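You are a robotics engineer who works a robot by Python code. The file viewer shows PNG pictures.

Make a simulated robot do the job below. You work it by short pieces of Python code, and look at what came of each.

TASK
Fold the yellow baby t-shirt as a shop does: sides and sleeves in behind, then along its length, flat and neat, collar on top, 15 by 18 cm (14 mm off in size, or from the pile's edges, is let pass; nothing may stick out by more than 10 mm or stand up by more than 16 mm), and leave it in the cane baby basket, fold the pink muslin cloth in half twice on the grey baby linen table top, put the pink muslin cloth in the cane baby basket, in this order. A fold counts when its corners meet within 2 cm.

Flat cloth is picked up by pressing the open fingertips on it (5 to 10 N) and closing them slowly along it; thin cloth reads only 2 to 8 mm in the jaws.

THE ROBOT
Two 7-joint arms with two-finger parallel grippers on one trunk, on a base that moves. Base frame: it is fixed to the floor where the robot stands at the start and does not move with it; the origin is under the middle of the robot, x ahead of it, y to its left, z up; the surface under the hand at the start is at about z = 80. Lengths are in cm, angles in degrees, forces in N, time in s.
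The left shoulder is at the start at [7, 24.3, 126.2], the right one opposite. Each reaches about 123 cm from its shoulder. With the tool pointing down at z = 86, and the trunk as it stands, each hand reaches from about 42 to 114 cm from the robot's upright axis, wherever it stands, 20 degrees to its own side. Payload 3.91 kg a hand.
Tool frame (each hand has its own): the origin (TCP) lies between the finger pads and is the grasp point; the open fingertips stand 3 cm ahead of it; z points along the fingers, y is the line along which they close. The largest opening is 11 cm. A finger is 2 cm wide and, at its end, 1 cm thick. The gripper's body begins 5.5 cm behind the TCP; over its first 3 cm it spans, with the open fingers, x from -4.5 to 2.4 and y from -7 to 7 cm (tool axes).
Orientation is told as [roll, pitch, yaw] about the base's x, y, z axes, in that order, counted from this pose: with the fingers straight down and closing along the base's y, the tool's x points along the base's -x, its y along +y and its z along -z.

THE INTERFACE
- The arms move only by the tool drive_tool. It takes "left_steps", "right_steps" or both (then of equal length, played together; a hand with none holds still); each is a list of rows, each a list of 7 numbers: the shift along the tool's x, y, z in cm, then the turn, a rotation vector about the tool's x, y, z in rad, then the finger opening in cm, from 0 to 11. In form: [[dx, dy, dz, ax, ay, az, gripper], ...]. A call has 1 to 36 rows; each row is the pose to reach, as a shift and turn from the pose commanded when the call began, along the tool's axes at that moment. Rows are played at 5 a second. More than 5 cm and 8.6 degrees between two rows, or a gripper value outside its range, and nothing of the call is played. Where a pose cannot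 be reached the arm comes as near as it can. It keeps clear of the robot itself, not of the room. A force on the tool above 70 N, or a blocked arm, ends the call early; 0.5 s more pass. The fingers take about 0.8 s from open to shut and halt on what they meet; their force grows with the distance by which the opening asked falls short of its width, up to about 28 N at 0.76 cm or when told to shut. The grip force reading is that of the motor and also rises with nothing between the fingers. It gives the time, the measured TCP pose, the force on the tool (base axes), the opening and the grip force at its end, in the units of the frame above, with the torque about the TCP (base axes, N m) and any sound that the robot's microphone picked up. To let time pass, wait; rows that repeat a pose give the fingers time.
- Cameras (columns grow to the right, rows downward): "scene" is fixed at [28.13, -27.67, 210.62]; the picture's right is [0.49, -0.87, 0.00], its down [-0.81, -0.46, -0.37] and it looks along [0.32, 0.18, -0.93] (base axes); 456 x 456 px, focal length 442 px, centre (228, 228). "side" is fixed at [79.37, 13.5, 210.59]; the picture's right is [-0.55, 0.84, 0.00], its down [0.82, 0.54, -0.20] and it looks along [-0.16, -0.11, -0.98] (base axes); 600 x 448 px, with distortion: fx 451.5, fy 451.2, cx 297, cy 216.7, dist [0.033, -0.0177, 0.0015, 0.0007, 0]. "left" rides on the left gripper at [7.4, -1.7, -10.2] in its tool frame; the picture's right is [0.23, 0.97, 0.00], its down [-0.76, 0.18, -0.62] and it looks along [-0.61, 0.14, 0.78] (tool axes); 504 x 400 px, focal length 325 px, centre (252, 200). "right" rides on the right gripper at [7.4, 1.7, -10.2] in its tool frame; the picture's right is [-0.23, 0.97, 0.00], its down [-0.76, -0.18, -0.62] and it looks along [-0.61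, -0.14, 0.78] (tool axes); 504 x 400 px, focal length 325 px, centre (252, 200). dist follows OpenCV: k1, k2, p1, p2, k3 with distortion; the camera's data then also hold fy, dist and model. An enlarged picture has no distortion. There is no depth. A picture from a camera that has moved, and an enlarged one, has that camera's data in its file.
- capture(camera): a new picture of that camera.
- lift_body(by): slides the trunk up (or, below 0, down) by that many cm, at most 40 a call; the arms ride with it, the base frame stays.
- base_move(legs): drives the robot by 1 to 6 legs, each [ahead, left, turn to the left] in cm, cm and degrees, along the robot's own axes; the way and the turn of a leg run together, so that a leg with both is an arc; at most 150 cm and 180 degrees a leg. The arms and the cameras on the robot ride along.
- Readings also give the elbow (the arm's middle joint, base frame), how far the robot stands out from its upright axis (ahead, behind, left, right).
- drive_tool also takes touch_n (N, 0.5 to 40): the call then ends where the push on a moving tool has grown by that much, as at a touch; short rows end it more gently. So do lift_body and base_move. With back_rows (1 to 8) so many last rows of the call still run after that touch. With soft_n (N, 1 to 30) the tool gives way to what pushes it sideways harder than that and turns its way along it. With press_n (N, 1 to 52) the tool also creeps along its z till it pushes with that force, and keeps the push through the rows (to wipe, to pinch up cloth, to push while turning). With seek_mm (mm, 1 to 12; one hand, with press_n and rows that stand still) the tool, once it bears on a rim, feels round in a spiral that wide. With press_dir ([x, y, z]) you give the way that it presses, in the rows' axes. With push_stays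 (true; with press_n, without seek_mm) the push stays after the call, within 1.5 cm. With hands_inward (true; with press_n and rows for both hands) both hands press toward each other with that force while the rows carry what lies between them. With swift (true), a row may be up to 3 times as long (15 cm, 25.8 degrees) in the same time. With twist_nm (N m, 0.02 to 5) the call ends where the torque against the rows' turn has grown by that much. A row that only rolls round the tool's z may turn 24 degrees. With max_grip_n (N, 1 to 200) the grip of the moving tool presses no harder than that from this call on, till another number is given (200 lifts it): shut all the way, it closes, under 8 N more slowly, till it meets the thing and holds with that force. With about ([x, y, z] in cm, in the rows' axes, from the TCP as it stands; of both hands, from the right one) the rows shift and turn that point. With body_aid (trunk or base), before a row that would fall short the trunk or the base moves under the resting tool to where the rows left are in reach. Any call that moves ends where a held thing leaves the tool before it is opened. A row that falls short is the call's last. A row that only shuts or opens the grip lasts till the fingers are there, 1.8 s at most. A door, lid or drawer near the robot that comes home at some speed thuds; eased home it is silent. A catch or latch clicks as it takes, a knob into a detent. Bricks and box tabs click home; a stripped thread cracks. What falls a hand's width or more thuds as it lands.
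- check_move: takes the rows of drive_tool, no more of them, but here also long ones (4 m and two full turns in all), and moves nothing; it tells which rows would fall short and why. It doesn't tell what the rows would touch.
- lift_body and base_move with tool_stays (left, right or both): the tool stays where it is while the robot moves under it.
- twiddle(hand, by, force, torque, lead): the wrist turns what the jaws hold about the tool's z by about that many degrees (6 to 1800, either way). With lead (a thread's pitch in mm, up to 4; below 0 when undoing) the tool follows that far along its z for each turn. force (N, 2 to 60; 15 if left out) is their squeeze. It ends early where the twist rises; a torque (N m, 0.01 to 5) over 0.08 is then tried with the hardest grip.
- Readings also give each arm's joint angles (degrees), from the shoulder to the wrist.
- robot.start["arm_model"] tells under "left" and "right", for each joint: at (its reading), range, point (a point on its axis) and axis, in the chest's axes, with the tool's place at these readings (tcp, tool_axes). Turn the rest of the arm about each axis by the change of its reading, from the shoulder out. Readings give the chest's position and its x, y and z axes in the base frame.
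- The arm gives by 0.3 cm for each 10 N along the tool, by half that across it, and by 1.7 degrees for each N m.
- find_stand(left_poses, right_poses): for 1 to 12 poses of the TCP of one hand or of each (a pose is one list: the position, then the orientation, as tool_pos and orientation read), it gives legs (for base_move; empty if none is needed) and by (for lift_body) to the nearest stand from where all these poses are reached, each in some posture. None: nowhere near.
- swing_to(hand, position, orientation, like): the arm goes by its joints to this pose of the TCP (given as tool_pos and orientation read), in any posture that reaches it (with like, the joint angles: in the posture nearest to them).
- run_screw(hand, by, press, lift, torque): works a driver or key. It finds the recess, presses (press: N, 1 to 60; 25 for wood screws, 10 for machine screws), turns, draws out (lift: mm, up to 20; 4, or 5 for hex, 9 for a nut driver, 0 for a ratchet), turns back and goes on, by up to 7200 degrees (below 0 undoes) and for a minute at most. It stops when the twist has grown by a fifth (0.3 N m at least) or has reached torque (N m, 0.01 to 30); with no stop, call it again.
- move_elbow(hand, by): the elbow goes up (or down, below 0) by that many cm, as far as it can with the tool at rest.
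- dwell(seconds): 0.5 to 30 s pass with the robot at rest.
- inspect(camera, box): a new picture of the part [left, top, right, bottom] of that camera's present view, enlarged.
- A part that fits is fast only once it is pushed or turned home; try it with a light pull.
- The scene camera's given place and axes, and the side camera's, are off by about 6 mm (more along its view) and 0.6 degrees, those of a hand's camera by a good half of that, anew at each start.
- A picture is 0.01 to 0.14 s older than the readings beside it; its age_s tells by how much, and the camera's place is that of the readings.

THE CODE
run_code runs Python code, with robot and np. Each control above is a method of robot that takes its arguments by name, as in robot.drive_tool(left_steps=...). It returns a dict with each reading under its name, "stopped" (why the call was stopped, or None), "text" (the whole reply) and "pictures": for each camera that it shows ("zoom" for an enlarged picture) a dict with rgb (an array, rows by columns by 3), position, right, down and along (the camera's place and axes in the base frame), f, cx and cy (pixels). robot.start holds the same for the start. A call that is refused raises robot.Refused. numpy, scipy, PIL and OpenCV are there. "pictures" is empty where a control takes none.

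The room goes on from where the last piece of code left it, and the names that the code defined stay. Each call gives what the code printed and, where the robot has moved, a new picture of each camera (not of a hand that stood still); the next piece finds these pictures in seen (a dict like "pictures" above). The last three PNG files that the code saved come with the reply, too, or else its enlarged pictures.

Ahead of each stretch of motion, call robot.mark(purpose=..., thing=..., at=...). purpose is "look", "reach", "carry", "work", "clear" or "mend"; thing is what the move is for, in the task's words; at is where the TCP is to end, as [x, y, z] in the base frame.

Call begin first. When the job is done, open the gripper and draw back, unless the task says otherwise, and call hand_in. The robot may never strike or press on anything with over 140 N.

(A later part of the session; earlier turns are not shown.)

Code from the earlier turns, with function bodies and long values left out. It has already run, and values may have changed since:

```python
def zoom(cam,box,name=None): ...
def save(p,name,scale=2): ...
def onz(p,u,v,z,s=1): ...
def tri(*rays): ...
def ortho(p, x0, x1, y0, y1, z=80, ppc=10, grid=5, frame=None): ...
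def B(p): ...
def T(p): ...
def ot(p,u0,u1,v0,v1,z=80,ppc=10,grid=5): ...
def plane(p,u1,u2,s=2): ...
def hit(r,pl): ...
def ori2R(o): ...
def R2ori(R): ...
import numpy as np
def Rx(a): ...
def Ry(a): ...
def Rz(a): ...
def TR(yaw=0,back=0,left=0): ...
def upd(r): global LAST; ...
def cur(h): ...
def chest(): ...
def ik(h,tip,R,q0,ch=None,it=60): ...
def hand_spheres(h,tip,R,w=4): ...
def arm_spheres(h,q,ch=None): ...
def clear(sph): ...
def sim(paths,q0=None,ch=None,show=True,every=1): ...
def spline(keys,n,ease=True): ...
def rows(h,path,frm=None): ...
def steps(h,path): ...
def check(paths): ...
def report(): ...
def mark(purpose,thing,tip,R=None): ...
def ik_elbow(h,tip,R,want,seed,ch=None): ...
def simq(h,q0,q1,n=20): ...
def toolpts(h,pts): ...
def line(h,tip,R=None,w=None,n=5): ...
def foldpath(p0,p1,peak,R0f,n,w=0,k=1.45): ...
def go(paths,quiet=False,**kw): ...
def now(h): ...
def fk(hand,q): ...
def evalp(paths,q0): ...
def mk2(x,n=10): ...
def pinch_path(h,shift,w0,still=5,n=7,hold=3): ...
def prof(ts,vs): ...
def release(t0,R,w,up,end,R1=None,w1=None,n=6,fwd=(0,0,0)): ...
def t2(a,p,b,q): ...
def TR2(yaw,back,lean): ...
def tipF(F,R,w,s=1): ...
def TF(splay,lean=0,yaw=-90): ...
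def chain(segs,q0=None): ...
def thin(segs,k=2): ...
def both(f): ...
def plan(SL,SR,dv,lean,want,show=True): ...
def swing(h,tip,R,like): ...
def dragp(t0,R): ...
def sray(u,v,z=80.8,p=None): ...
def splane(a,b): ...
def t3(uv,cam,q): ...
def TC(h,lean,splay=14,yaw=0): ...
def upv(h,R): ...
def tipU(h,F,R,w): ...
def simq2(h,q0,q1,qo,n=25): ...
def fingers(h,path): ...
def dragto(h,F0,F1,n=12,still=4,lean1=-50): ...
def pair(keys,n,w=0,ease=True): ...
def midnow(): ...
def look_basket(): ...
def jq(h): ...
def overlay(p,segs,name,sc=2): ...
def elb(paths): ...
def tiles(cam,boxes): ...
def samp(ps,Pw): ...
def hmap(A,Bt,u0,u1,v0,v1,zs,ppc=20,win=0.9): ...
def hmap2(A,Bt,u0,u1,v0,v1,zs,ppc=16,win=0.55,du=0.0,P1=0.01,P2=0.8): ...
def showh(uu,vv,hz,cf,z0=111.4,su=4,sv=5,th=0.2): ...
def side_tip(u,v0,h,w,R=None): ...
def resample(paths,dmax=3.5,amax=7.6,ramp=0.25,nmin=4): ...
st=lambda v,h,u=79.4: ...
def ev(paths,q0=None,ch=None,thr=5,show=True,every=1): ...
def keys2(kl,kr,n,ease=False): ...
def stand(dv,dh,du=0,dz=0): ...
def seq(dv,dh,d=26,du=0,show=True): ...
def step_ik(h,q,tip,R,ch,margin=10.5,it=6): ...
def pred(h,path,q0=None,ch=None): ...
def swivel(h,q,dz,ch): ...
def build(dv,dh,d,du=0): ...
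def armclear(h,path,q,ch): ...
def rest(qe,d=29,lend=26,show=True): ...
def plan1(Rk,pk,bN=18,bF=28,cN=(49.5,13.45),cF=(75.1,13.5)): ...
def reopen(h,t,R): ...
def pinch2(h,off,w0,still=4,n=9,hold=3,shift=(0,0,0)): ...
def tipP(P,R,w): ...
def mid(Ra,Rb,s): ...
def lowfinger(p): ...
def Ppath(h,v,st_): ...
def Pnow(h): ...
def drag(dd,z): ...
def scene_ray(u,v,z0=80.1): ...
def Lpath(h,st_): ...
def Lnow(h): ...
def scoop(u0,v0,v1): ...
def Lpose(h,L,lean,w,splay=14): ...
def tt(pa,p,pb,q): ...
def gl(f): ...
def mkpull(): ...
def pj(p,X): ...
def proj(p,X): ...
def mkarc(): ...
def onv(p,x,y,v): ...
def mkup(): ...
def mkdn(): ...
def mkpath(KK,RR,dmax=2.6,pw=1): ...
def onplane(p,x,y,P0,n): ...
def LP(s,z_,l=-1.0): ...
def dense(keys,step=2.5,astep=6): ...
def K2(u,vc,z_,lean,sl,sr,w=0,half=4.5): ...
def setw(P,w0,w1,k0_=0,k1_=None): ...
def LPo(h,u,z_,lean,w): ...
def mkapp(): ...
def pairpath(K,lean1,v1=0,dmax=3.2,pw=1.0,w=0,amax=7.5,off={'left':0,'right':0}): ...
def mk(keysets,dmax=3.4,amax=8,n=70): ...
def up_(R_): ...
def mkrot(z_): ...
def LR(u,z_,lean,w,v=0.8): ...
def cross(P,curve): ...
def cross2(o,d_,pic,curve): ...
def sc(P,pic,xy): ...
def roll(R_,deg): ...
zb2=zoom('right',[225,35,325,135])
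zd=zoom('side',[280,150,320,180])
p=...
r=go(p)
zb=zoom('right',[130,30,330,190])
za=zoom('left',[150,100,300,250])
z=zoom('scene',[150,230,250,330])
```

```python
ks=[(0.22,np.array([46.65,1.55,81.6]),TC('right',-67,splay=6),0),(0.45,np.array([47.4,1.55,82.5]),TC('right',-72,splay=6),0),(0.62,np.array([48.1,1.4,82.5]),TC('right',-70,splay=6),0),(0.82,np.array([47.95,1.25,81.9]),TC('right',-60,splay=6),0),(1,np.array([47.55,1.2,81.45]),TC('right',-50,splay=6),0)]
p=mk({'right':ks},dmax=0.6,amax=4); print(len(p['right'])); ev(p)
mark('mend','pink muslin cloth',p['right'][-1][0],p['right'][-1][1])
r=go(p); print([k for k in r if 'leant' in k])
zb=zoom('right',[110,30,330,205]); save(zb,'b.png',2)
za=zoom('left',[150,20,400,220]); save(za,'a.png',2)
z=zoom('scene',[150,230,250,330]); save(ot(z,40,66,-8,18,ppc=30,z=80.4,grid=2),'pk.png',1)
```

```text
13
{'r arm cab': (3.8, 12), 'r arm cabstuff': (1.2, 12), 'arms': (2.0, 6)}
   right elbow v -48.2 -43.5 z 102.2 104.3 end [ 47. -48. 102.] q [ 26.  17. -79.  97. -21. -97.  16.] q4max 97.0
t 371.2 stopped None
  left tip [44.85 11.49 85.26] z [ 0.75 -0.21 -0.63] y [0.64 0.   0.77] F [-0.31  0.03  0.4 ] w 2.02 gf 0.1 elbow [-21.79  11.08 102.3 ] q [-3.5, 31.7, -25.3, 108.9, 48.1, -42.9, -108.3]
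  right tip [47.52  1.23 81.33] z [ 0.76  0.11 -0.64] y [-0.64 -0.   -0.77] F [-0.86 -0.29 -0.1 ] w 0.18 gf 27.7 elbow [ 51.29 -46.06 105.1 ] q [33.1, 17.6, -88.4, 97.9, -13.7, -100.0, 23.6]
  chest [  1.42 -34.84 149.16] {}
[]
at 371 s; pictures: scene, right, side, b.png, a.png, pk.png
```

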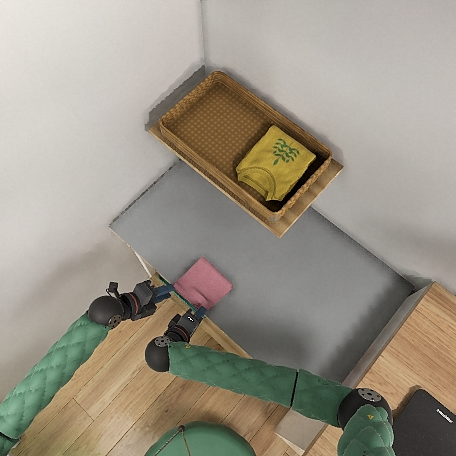

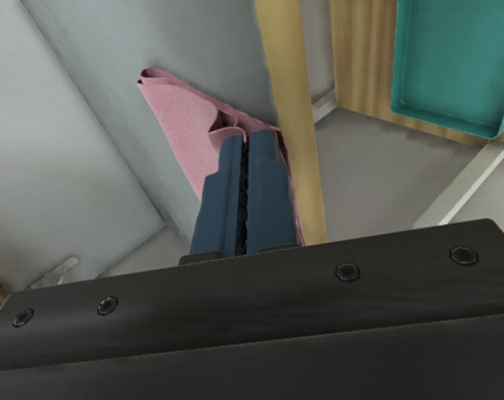

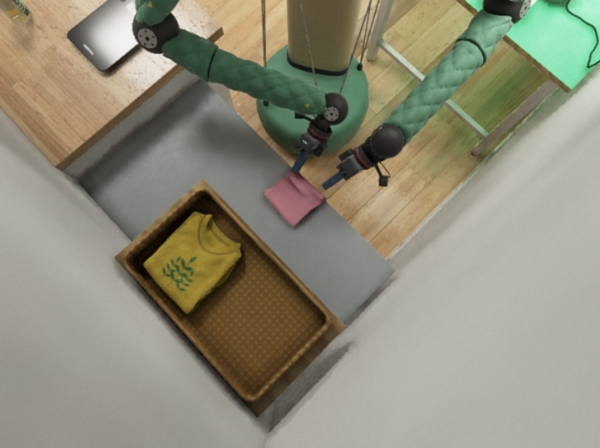

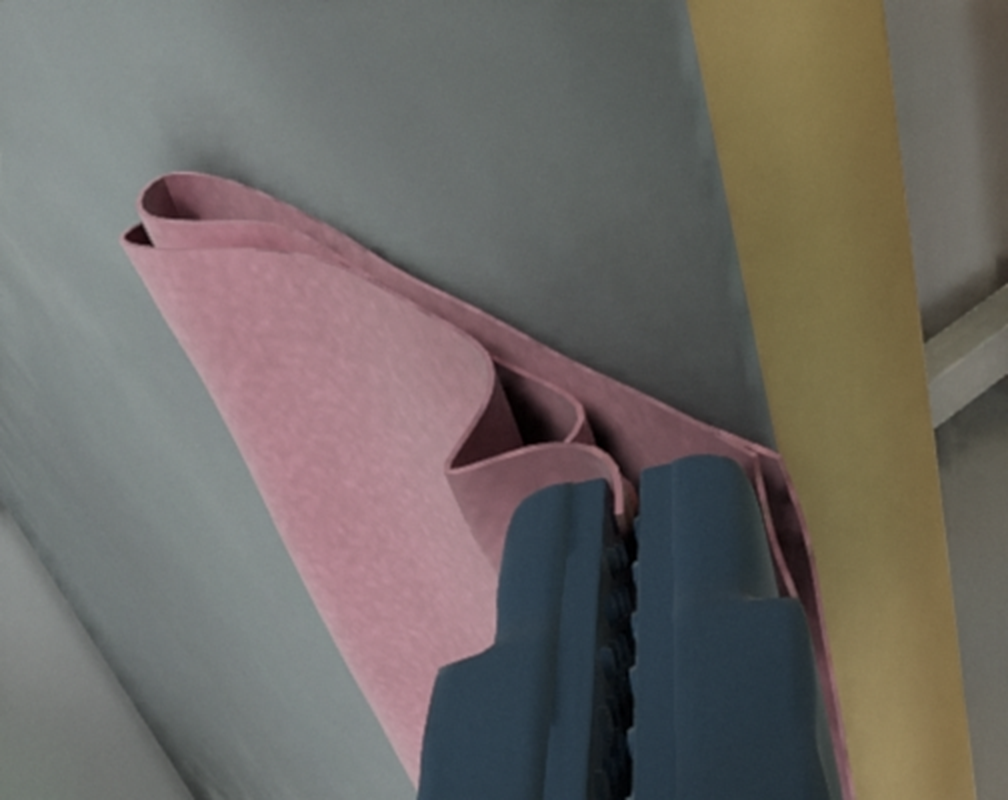

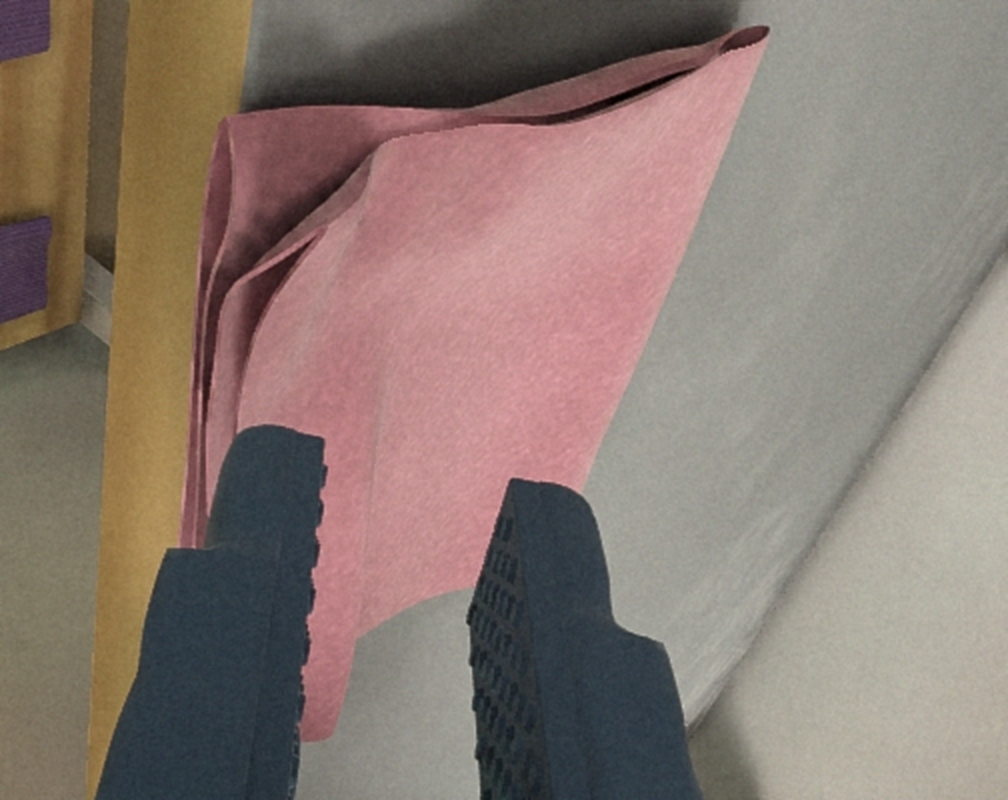

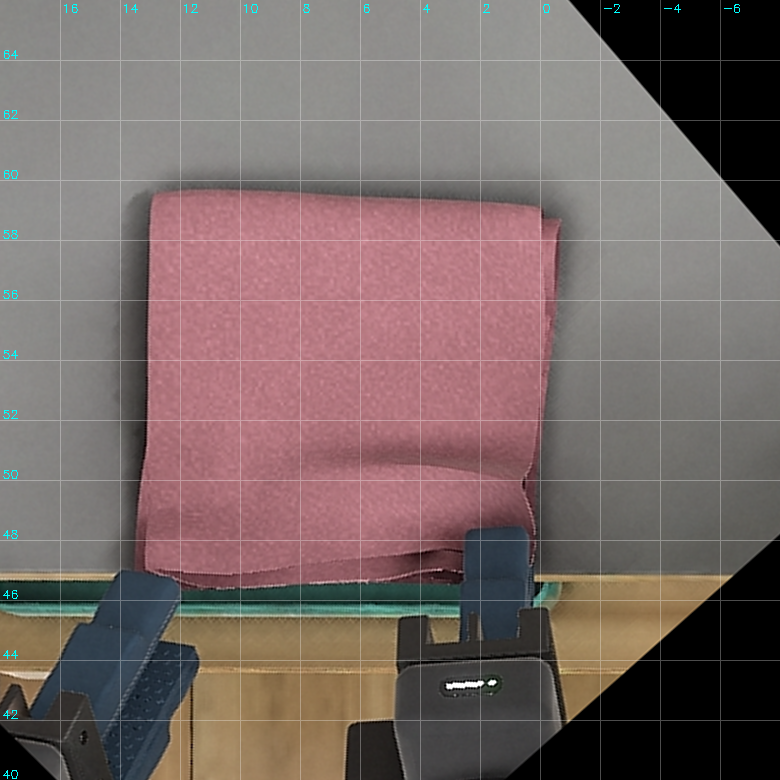

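```python
R_=TC('right',-50,splay=6)
p={'right':[(np.array([47.5,1.22,81.47]),R_,0.8),(np.array([47.4,1.22,81.45]),R_,1.7),(np.array([47.3,1.22,81.35]),R_,2.8)]}
mark('clear','pink muslin cloth',p['right'][-1][0],R_)
r=go(p); print([k for k in r if 'leant' in k]); print(Lnow('right'))
zb=zoom('right',[110,30,330,205]); save(zb,'b.png',2)
za=zoom('left',[150,20,400,220]); save(za,'a.png',2)
z=zoom('scene',[150,230,250,330]); save(ot(z,40,66,-8,18,ppc=30,z=80.4,grid=2),'pk.png',1)
```

```text
t 373.0 stopped None
  left tip [44.85 11.48 85.27] z [ 0.75 -0.21 -0.63] y [0.64 0.   0.77] F [-0.17 -0.14  0.2 ] w 2.02 gf 0.2 elbow [-21.79  11.08 102.3 ] q [-3.5, 31.7, -25.3, 108.9, 48.1, -42.9, -108.3]
  right tip [47.17  1.25 81.2 ] z [ 0.76  0.1  -0.64] y [-0.64 -0.   -0.76] F [-0.84 -0.39 -0.3 ] w 2.81 gf 0.1 elbow [ 51.05 -45.91 105.  ] q [32.9, 17.3, -88.5, 97.7, -13.8, -100.2, 23.5]
  chest [  1.41 -34.84 149.15] {}
[]
[46.26  1.24 80.12]
at 373 s; pictures: scene, right, side, b.png, a.png, pk.png
```

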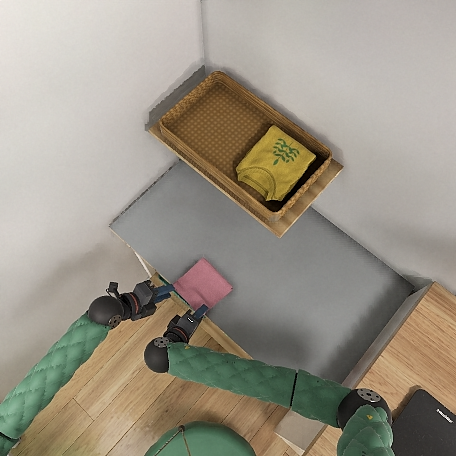

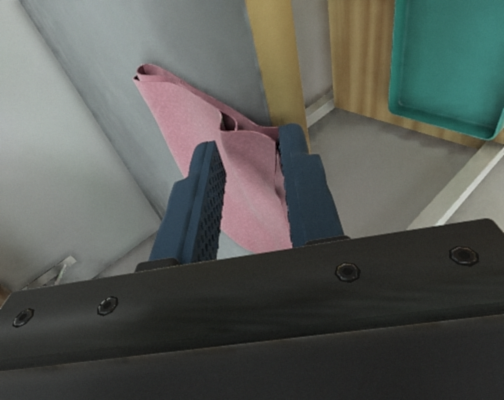

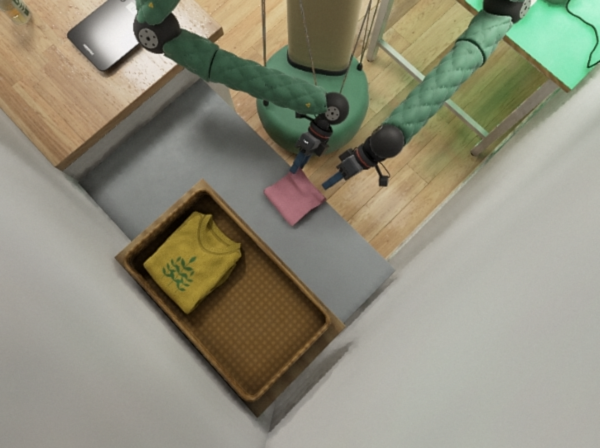

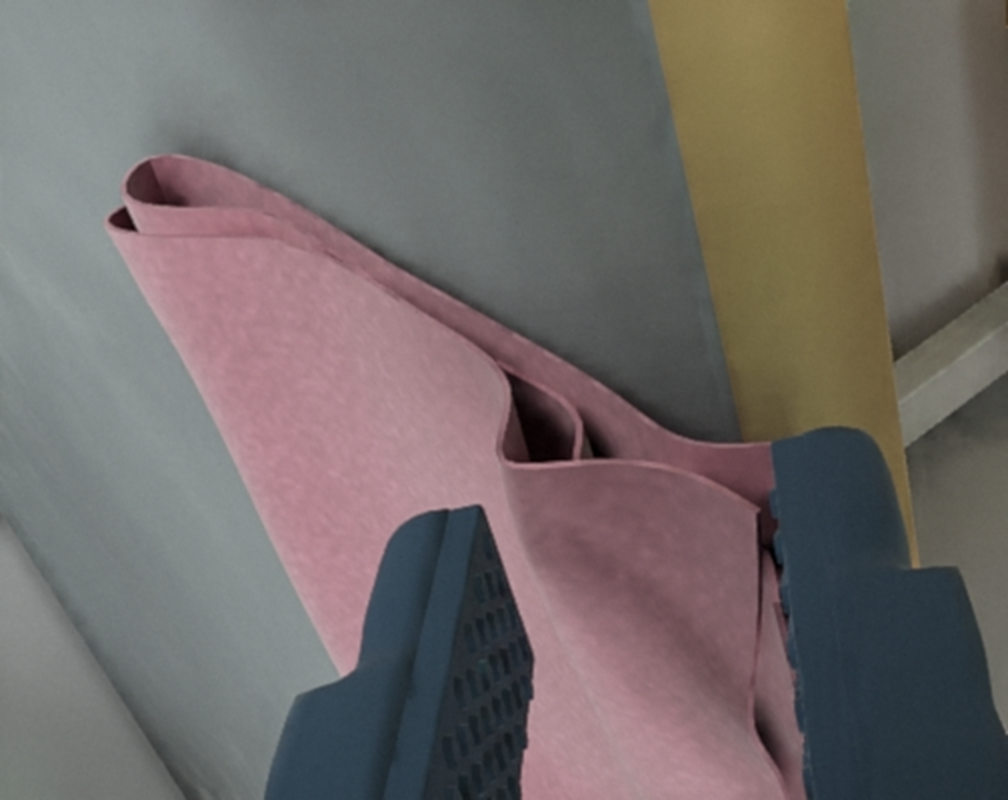

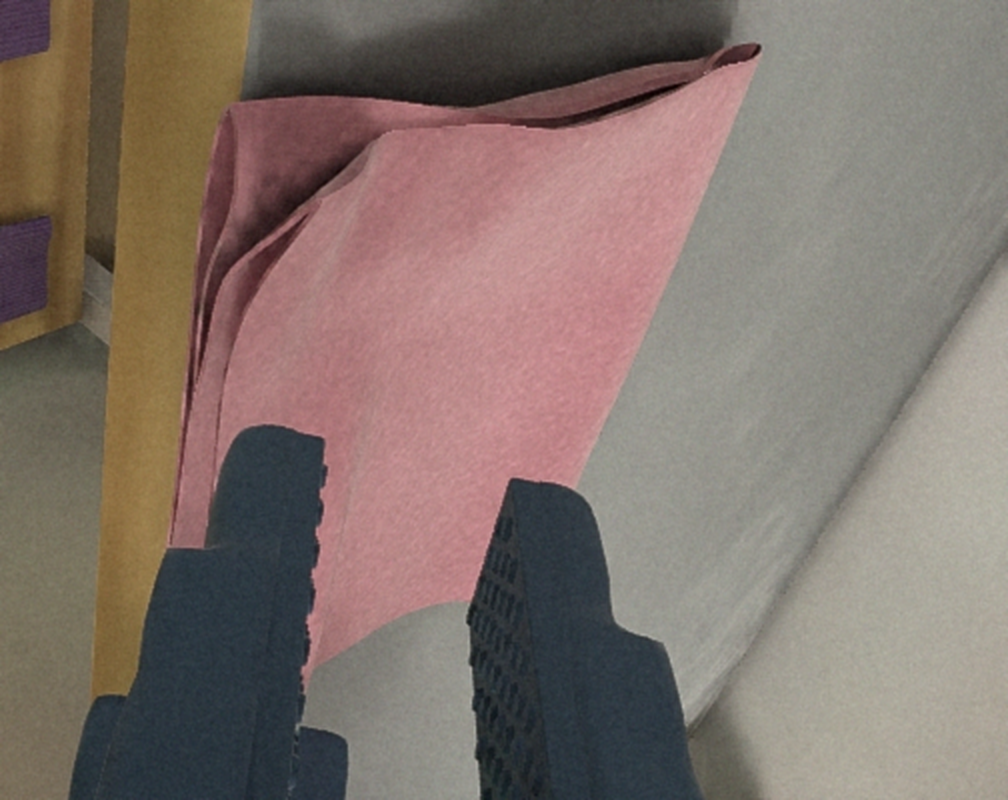

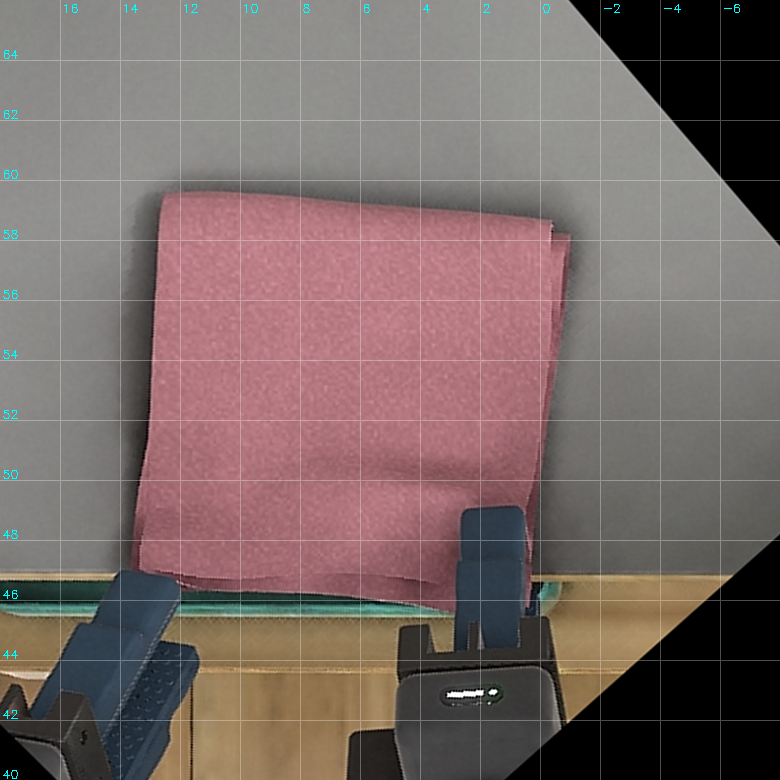

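```python
R_=TC('right',-54,splay=10)
p=mk({'right':[(1,np.array([43.7,1.1,81.7]),R_,2.8)]},dmax=0.8,amax=3)
ev(p)
mark('clear','pink muslin cloth',p['right'][-1][0],R_)
r=go(p); print([k for k in r if 'leant' in k]); print(Lnow('right'))
zb=zoom('right',[170,40,320,160]); save(zb,'b.png',2)
zd=zoom('side',[280,155,320,185]); save(zd,'d.png',2)
z=zoom('scene',[150,230,250,330]); save(ot(z,40,66,-8,18,ppc=30,z=80.4,grid=2),'pk.png',1)
```

```text
{'r arm cabstuff': (4.6, 6), 'arms': (2.6, 0)}
   right elbow v -45.7 -45.5 z 104.6 105.2 end [ 50. -45. 105.] q [  32.   17.  -92.   99.  -19. -101.   25.] q4max 99.0
t 374.9 stopped None
  left tip [44.85 11.48 85.26] z [ 0.75 -0.21 -0.63] y [0.64 0.   0.77] F [-0.37 -0.18  0.5 ] w 2.02 gf 0.0 elbow [-21.79  11.08 102.3 ] q [-3.5, 31.7, -25.3, 108.8, 48.1, -42.9, -108.3]
  right tip [43.54  1.14 81.56] z [ 0.8   0.18 -0.58] y [-0.59 -0.   -0.81] F [-0.76 -0.27  0.1 ] w 2.81 gf 0.0 elbow [ 50.28 -45.67 104.5 ] q [32.4, 16.6, -92.7, 99.0, -19.6, -101.2, 25.4]
  chest [  1.38 -34.84 149.18] {}
[]
[42.72  1.13 80.42]
at 375 s; pictures: scene, right, side, b.png, d.png, pk.png
```

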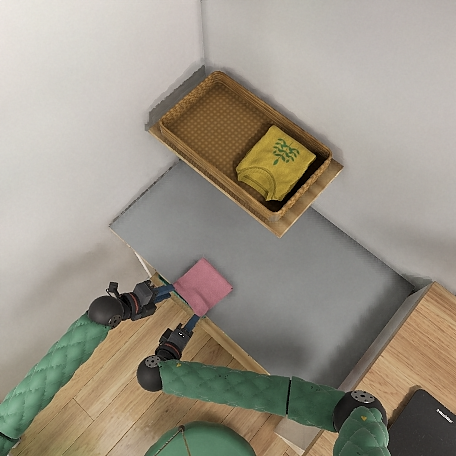

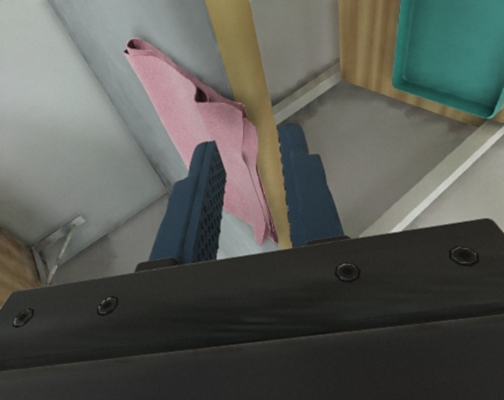

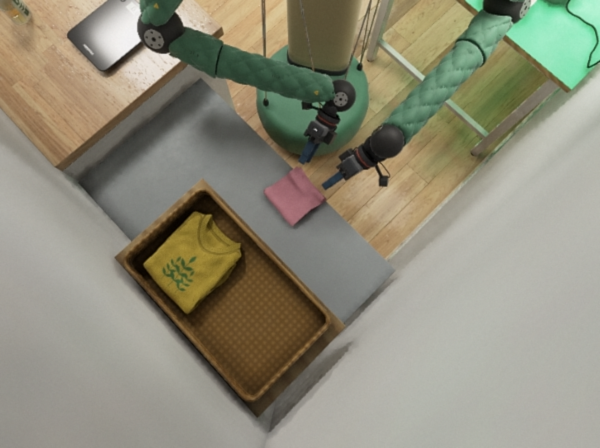

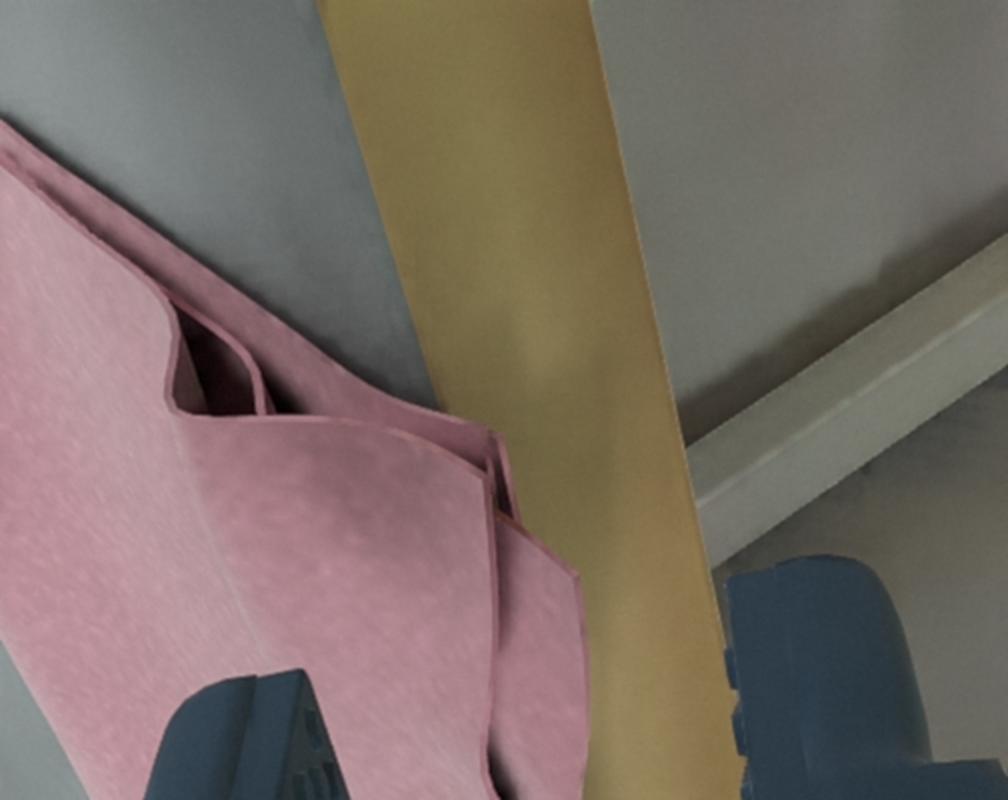

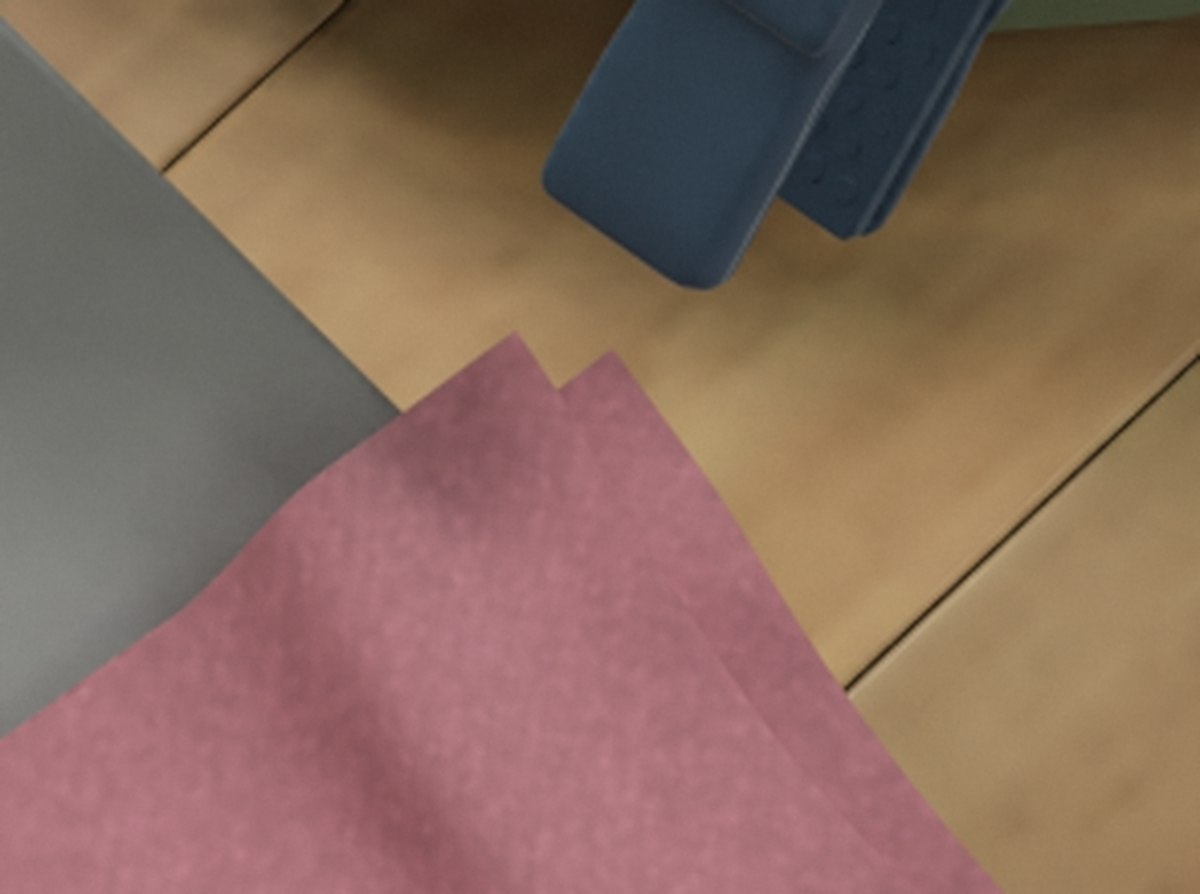

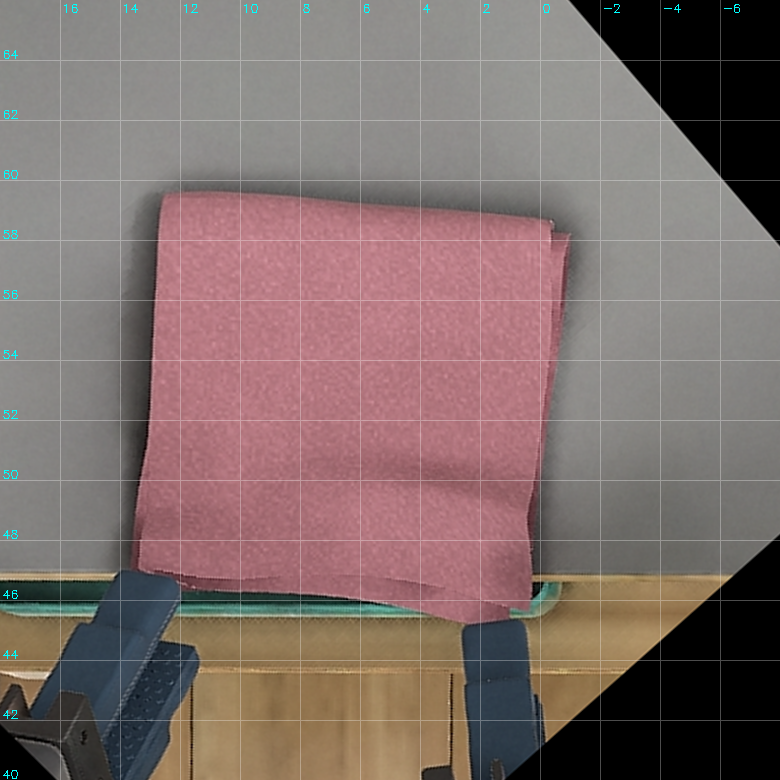

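```python
L4=tt(zb,(487/2,477/2),zd,(516/2,331/2)); L3=tt(zb,(579/2,574/2),zd,(611/2,350/2)); print(L4,L3)
for nm,(x,y) in (('L1',(497,432)),('L2',(488,458))):
    for v_ in (0.35,0.5,0.65,0.8):
        P=onv(zb,x/2,y/2,v_); print(nm,P.round(2),'to L3',np.linalg.norm(P-L3[0]).round(2),'to L4',np.linalg.norm(P-L4[0]).round(2))
print('ruck',onv(zb,175/2,410/2,0.4).round(2))
za=zoom('left',[180,40,280,120]); save(za,'a.png',2)
save(zoom('right',[228,95,278,135]),'b.png',2)
```

```text
(array([45.63,  0.5 , 80.31]), array([0.03, 0.03])) (array([45.04,  1.27, 80.1 ]), array([0.03, 0.03]))
L1 [45.88  0.35 80.  ] to L3 1.25 to L4 0.42
L1 [46.09  0.5  79.88] to L3 1.32 to L4 0.63
L1 [46.31  0.65 79.76] to L3 1.45 to L4 0.88
L1 [46.52  0.8  79.64] to L3 1.62 to L4 1.15
L2 [45.66  0.35 80.25] to L3 1.12 to L4 0.16
L2 [45.87  0.5  80.14] to L3 1.14 to L4 0.3
L2 [46.09  0.65 80.02] to L3 1.22 to L4 0.56
L2 [46.3   0.8  79.91] to L3 1.36 to L4 0.84
ruck [48.65  0.4  81.32]
at 375 s; pictures: a.png, b.png
```

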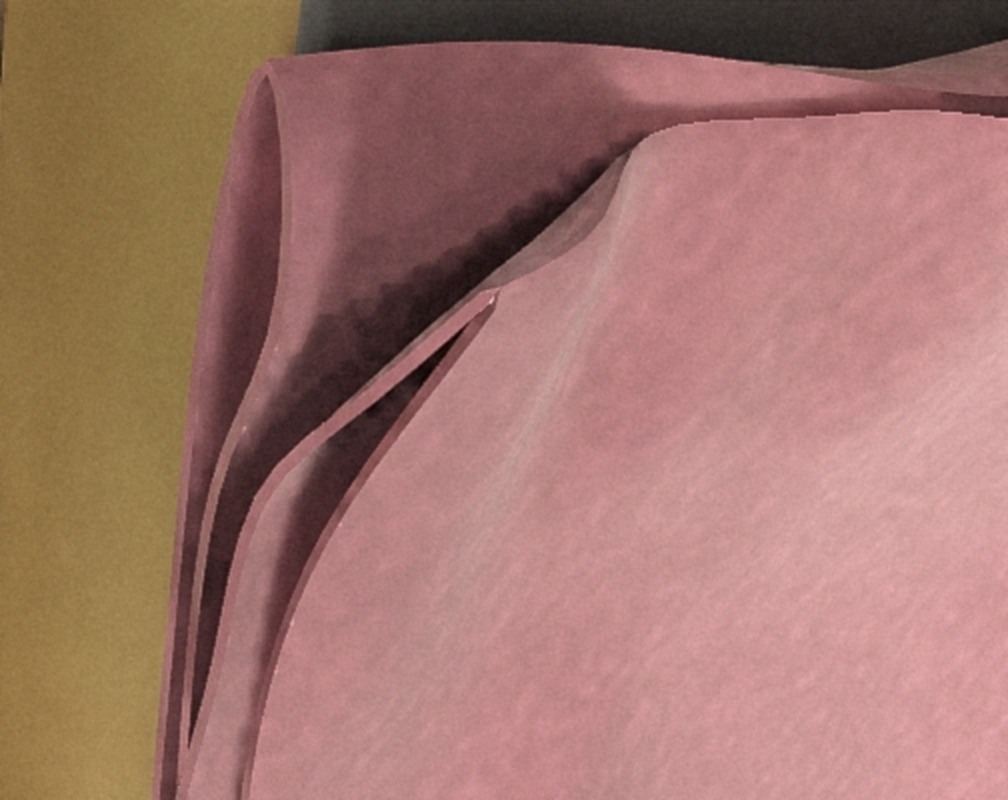

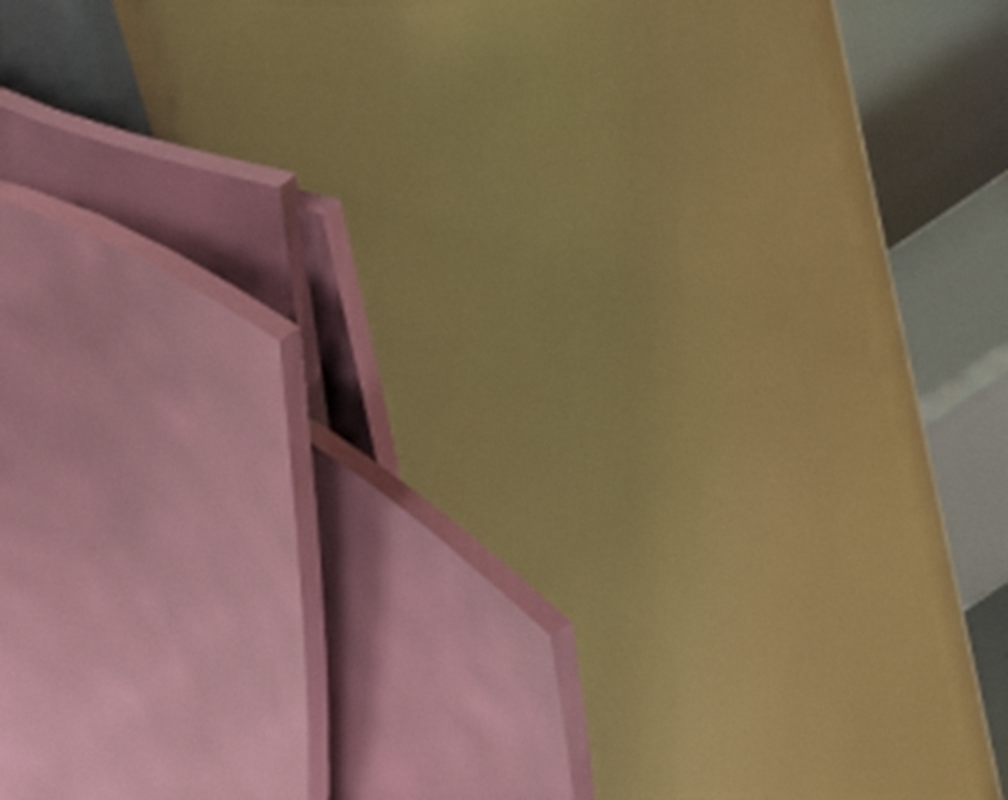

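```python
zd=zoom('side',[310,185,340,208]); save(zd,'d.png',2)
zb=zoom('right',[225,195,305,260]); save(zb,'b.png',2)
for nm,(x,y) in (('top',(495,292)),('bot',(268,62))):
    for v_ in (13.0,13.3,13.6):
        P=onv(za,x/2,y/2,v_); print(nm,P.round(2),(2*pj(zd,P)).round(),(2*pj(zb,P)).round())
```

```text
top [46.7  13.   81.44] [571. 447.] [467. 640.]
top [46.29 13.3  81.79] [627. 430.] [476. 737.]
top [45.87 13.6  82.13] [682. 414.] [485. 834.]
bot [47.14 13.   79.28] [526. 531.] [671. 400.]
bot [46.71 13.3  79.7 ] [582. 512.] [673. 500.]
bot [46.28 13.6  80.12] [638. 494.] [676. 602.]
at 375 s; pictures: d.png, b.png
```

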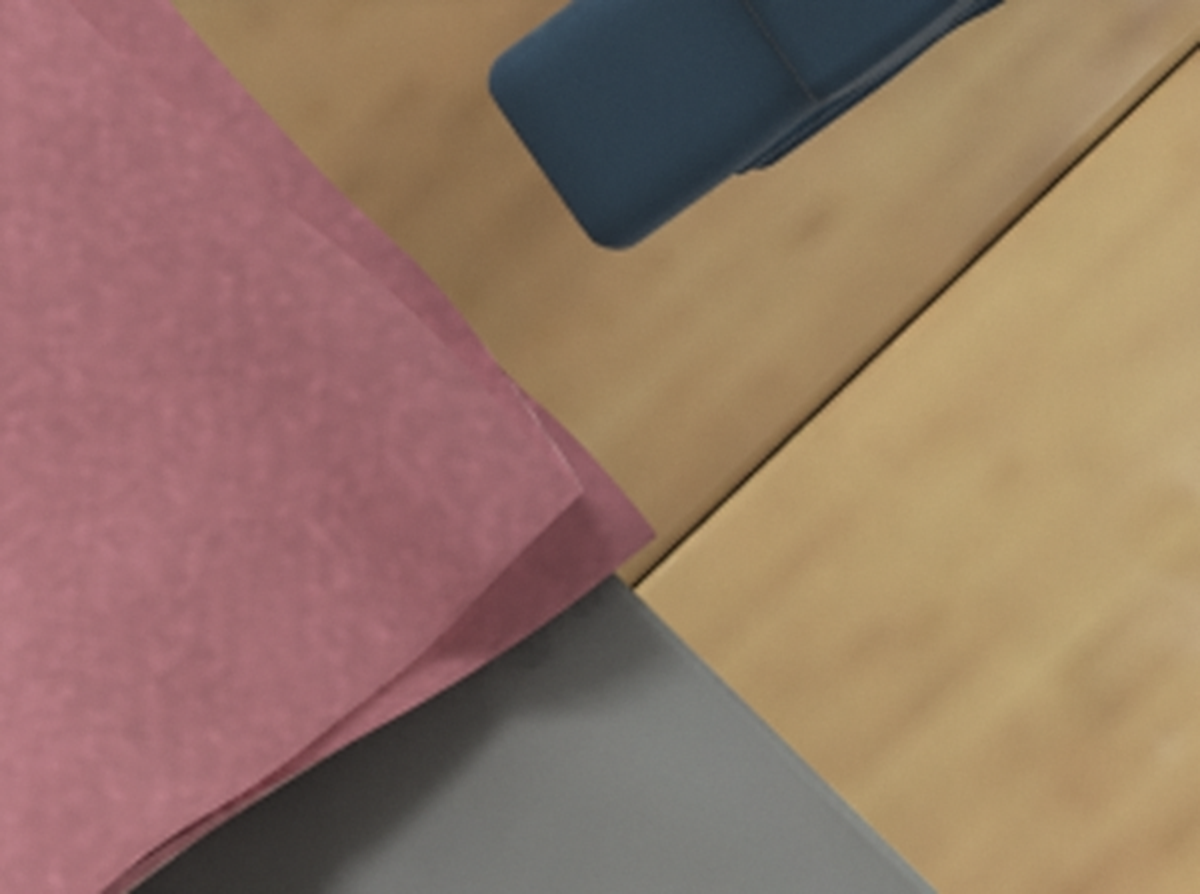

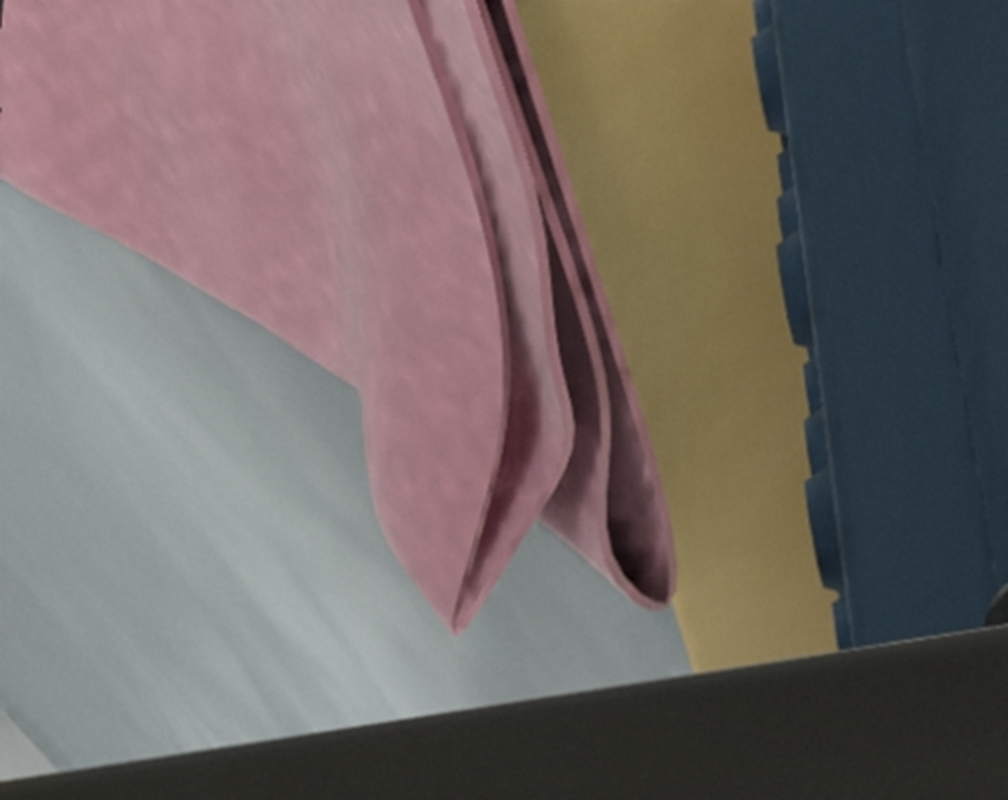

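```python
SP={'left':6,'right':20}; VV={'left':10.9,'right':1.6}
q0={h:jq(h) for h in('left','right')}
tl,Rl=now('left'); tr,Rr=now('right')
def both(l,r_): return {'left':l,'right':r_}
rp=LPo('right',42.4,78.6,-63,3.4)
keys=[both((tl,Rl,2),(tr,Rr,2.8)),both(((51,8.5,86),TC('left',-18,splay=4),3.5),(tr,Rr,2.8)),both(((54.4,7,80.7),TC('left',0,splay=0),4),(tr,Rr,2.8)),
      both(((56.2,7,80.7),TC('left',0,splay=0,yaw=3),4),(tr,Rr,2.8)),both(((53,7,80.7),TC('left',0,splay=0,yaw=3),4),rp),
      both(((49,9,85.5),TC('left',-22,splay=3),3.6),rp),both(LPo('left',42.6,82,-52,3.4),rp),both(LPo('left',43,78.5,-63,3.4),rp),
      both(LPo('left',46.4,78.6,-63,3.4),LPo('right',46.35,78.2,-63,3.4)),both(LPo('left',46.45,80.3,-63,0),LPo('right',46.35,80.3,-63,0))]
qc,w_,O=ev(dense(keys),q0)
vc=6.25
for name,ks in {'A':[(46.4,vc,80.3,-63),(49,vc,86,-48),(53,vc,93,-30),(56,vc,102,-22),(58,vc,118,-20),(63,vc+2,130,-20),(76,vc+9,131.5,-20),(85,24.3,129,-20),(88,24.3,123.5,-20),(82,24.3,119,-30),(77.7,24.3,114.6,-45)],
                'B':[(46.4,vc,80.3,-63),(49,vc,86,-48),(53,vc,93,-30),(55,vc,102,-25),(56,vc+3,118,-25),(61,vc+8,130,-25),(74,vc+15,131.5,-25),(85,24.3,129,-22),(88,24.3,123.5,-22),(82,24.3,119,-30),(77.7,24.3,114.6,-45)]}.items():
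    print(name); P=dense([K2(u,v,z_,l,SP['left'],SP['right'],half=4.65) for u,v,z_,l in ks]); qe,w_,O=ev(P,qc); print(len(P['left']))
    print([np.round(x[1]).astype(int).tolist() for x in O['left'][::4]]); print([np.round(x[1]).astype(int).tolist() for x in O['right'][::4]])
```

```text
{'r arm cabstuff': (4.8, 10), 'arms': (2.2, 28)}
   left elbow v 9.0 12.6 z 99.7 103.4 end [-22.  12. 102.] q [  -2.   33.  -34.  100.   43.  -17. -107.] q4max 110.0
   right elbow v -46.4 -45.4 z 104.7 106.3 end [ 53. -46. 106.] q [ 35.  19. -99.  96. -29. -93.  29.] q4max 99.0
A
{'l hand rimF': (2.6, 44), 'l hand wallL': (1.9, 35), 'r arm wshelf': (1.2, 23), 'r hand rimF': (1.8, 44), 'arms': (2.2, 44)}
   left elbow v 11.3 30.1 z 101.2 134.3 end [ 14.  27. 117.] q [ 48.  24. -39.  82.  53. -63. -95.] q4max 113.0
   right elbow v -53.4 -35.3 z 107.2 134.7 end [ 67. -38. 127.] q [ 63.  20. -74.  89.  18. -80.   3.] q4max 123.0
45
[[-21, 11, 102], [-13, 14, 101], [-3, 17, 103], [4, 19, 105], [9, 22, 109], [13, 28, 117], [18, 30, 124], [23, 28, 128], [27, 27, 131], [31, 24, 134], [26, 26, 127], [14, 27, 117]]
[[54, -47, 107], [59, -51, 111], [62, -53, 115], [65, -53, 119], [67, -51, 123], [69, -49, 127], [71, -47, 130], [71, -45, 132], [71, -40, 134], [70, -35, 134], [69, -37, 130], [67, -38, 127]]
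B
{'l hand rimF': (2.6, 43), 'l hand wallL': (1.9, 34), 'r hand rimF': (1.8, 43), 'arms': (2.2, 43)}
   left elbow v 11.3 29.2 z 101.2 131.8 end [ 15.  24. 115.] q [ 45.  20. -33.  82.  50. -67. -98.] q4max 116.0
   right elbow v -52.8 -35.3 z 107.2 133.9 end [ 67. -38. 126.] q [ 62.  20. -73.  89.  18. -80.   2.] q4max 122.0
44
[[-21, 11, 102], [-13, 14, 101], [-4, 17, 103], [1, 19, 105], [5, 22, 108], [10, 26, 113], [14, 29, 120], [20, 28, 124], [27, 26, 129], [32, 22, 131], [24, 24, 123]]
[[54, -47, 107], [59, -51, 111], [62, -53, 115], [65, -51, 118], [67, -48, 122], [68, -44, 126], [69, -41, 130], [70, -38, 132], [70, -37, 133], [69, -35, 133], [68, -37, 129]]
at 375 s; pictures: none, as the robot has not moved
```

```python
Rp=TC('left',0,splay=0)
p=mk({'left':[(0.5,np.array([50.3,8.6,85.6]),TC('left',-18,splay=4),2.4),(0.85,np.array([53.3,7.1,83.0]),TC('left',-2,splay=0.5),2.6),(1,np.array([53.5,7,81.2]),Rp,2.6)]},dmax=2.6,amax=7)
print(len(p['left'])); ev(p)
mark('reach','pink muslin cloth',p['left'][-1][0],Rp)
r=go(p); print([k for k in r if 'leant' in k])
za=zoom('left',[100,30,400,268]); save(za,'a.png',2)
```

```text
12
{'r arm cabstuff': (4.7, 0), 'arms': (2.9, 4)}
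   left elbow v 9.9 11.2 z 99.7 101.6 end [  4.  10. 100.] q [ 20.  15. -40.  91.  24. -97. -85.] q4max 109.0
t 377.8 stopped None
  left tip [53.48  7.01 81.2 ] z [ 0.   -0.01 -1.  ] y [ 1. -0.  0.] F [ 1.95  0.43 -0.3 ] w 2.63 gf 0.1 elbow [  3.05   9.89 100.5 ] q [19.6, 15.5, -40.1, 92.4, 24.5, -97.1, -84.8]
  right tip [43.58  1.11 81.56] z [ 0.79  0.18 -0.58] y [-0.59 -0.   -0.81] F [-0.66 -0.25  0.  ] w 2.81 gf 0.0 elbow [ 50.26 -45.57 104.5 ] q [32.4, 16.5, -92.7, 99.1, -19.7, -101.4, 25.4]
  chest [  1.69 -34.89 149.2 ] {}
[]
at 378 s; pictures: scene, left, side, a.png
```

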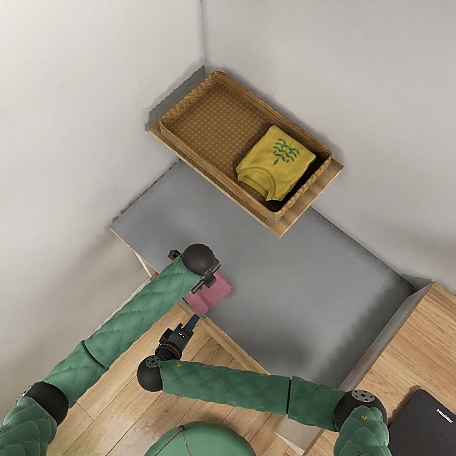

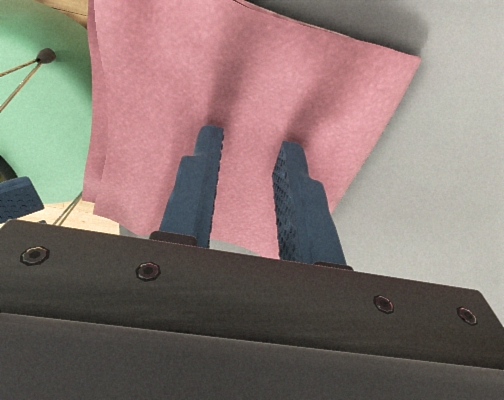

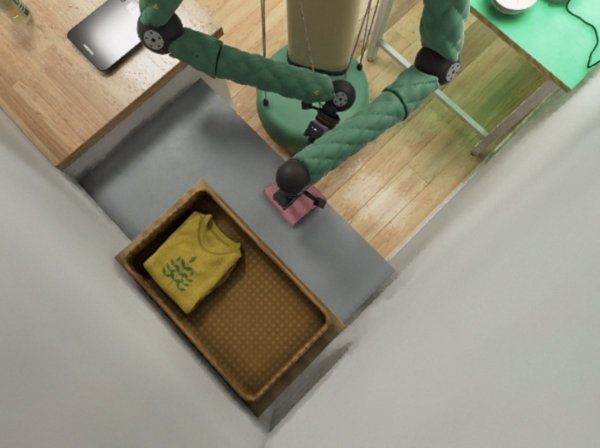

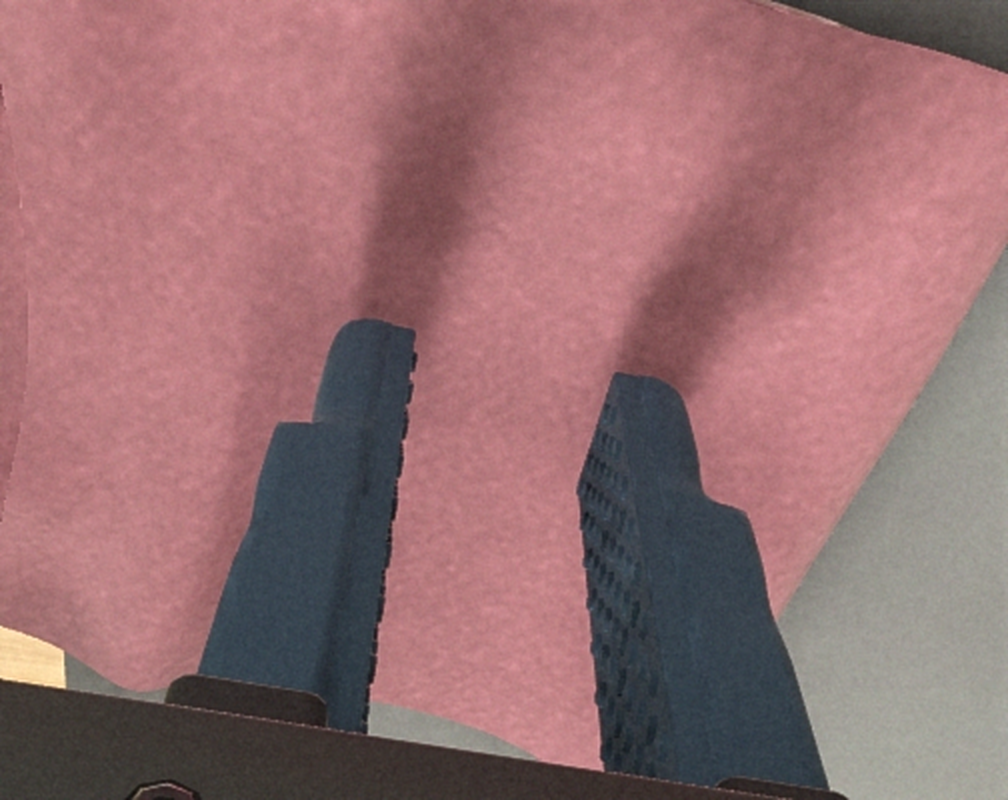

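```python
mark('work','pink muslin cloth',np.array([55.5,7,80.4]),Rp)
r=go({'left':[(np.array([53.5,7,80.85]),Rp,2.6),(np.array([53.5,7,80.6]),Rp,2.6)]},quiet=True)
t0,_=now('left')
p={'left':[(t0+[2.0*s,0,0],TC('left',0,splay=0,yaw=3*s),2.6) for s in (0,0,0,0.1,0.3,0.55,0.8,0.95,1)]}
r=go(p,press_n=3.5); print([k for k in r if 'leant' in k])
za=robot.capture(camera='left')['pictures']['left']
zb=zoom('right',[130,20,320,170]); save(zb,'b.png',2)
zd=zoom('side',[255,155,340,230]); save(ot(zd,40,66,-8,18,ppc=30,z=80.4,grid=2),'pk.png',1)
```

```text
t 380.7 stopped None
  left tip [55.47  7.09 80.25] z [-0. -0. -1.] y [ 1.    0.05 -0.  ] F [ 0.94 -0.1   4.  ] w 2.63 gf 0.1 elbow [  5.06   9.1  100.61] q [20.8, 13.6, -40.1, 88.7, 23.5, -96.3, -82.6]
  right tip [43.59  1.11 81.56] z [ 0.79  0.18 -0.58] y [-0.59 -0.   -0.81] F [-0.98 -0.21  0.  ] w 2.81 gf 0.0 elbow [ 50.26 -45.57 104.5 ] q [32.4, 16.5, -92.7, 99.1, -19.7, -101.4, 25.4]
  chest [  1.67 -34.93 149.2 ] {}
[]
at 381 s; pictures: scene, left, side, b.png, pk.png
```

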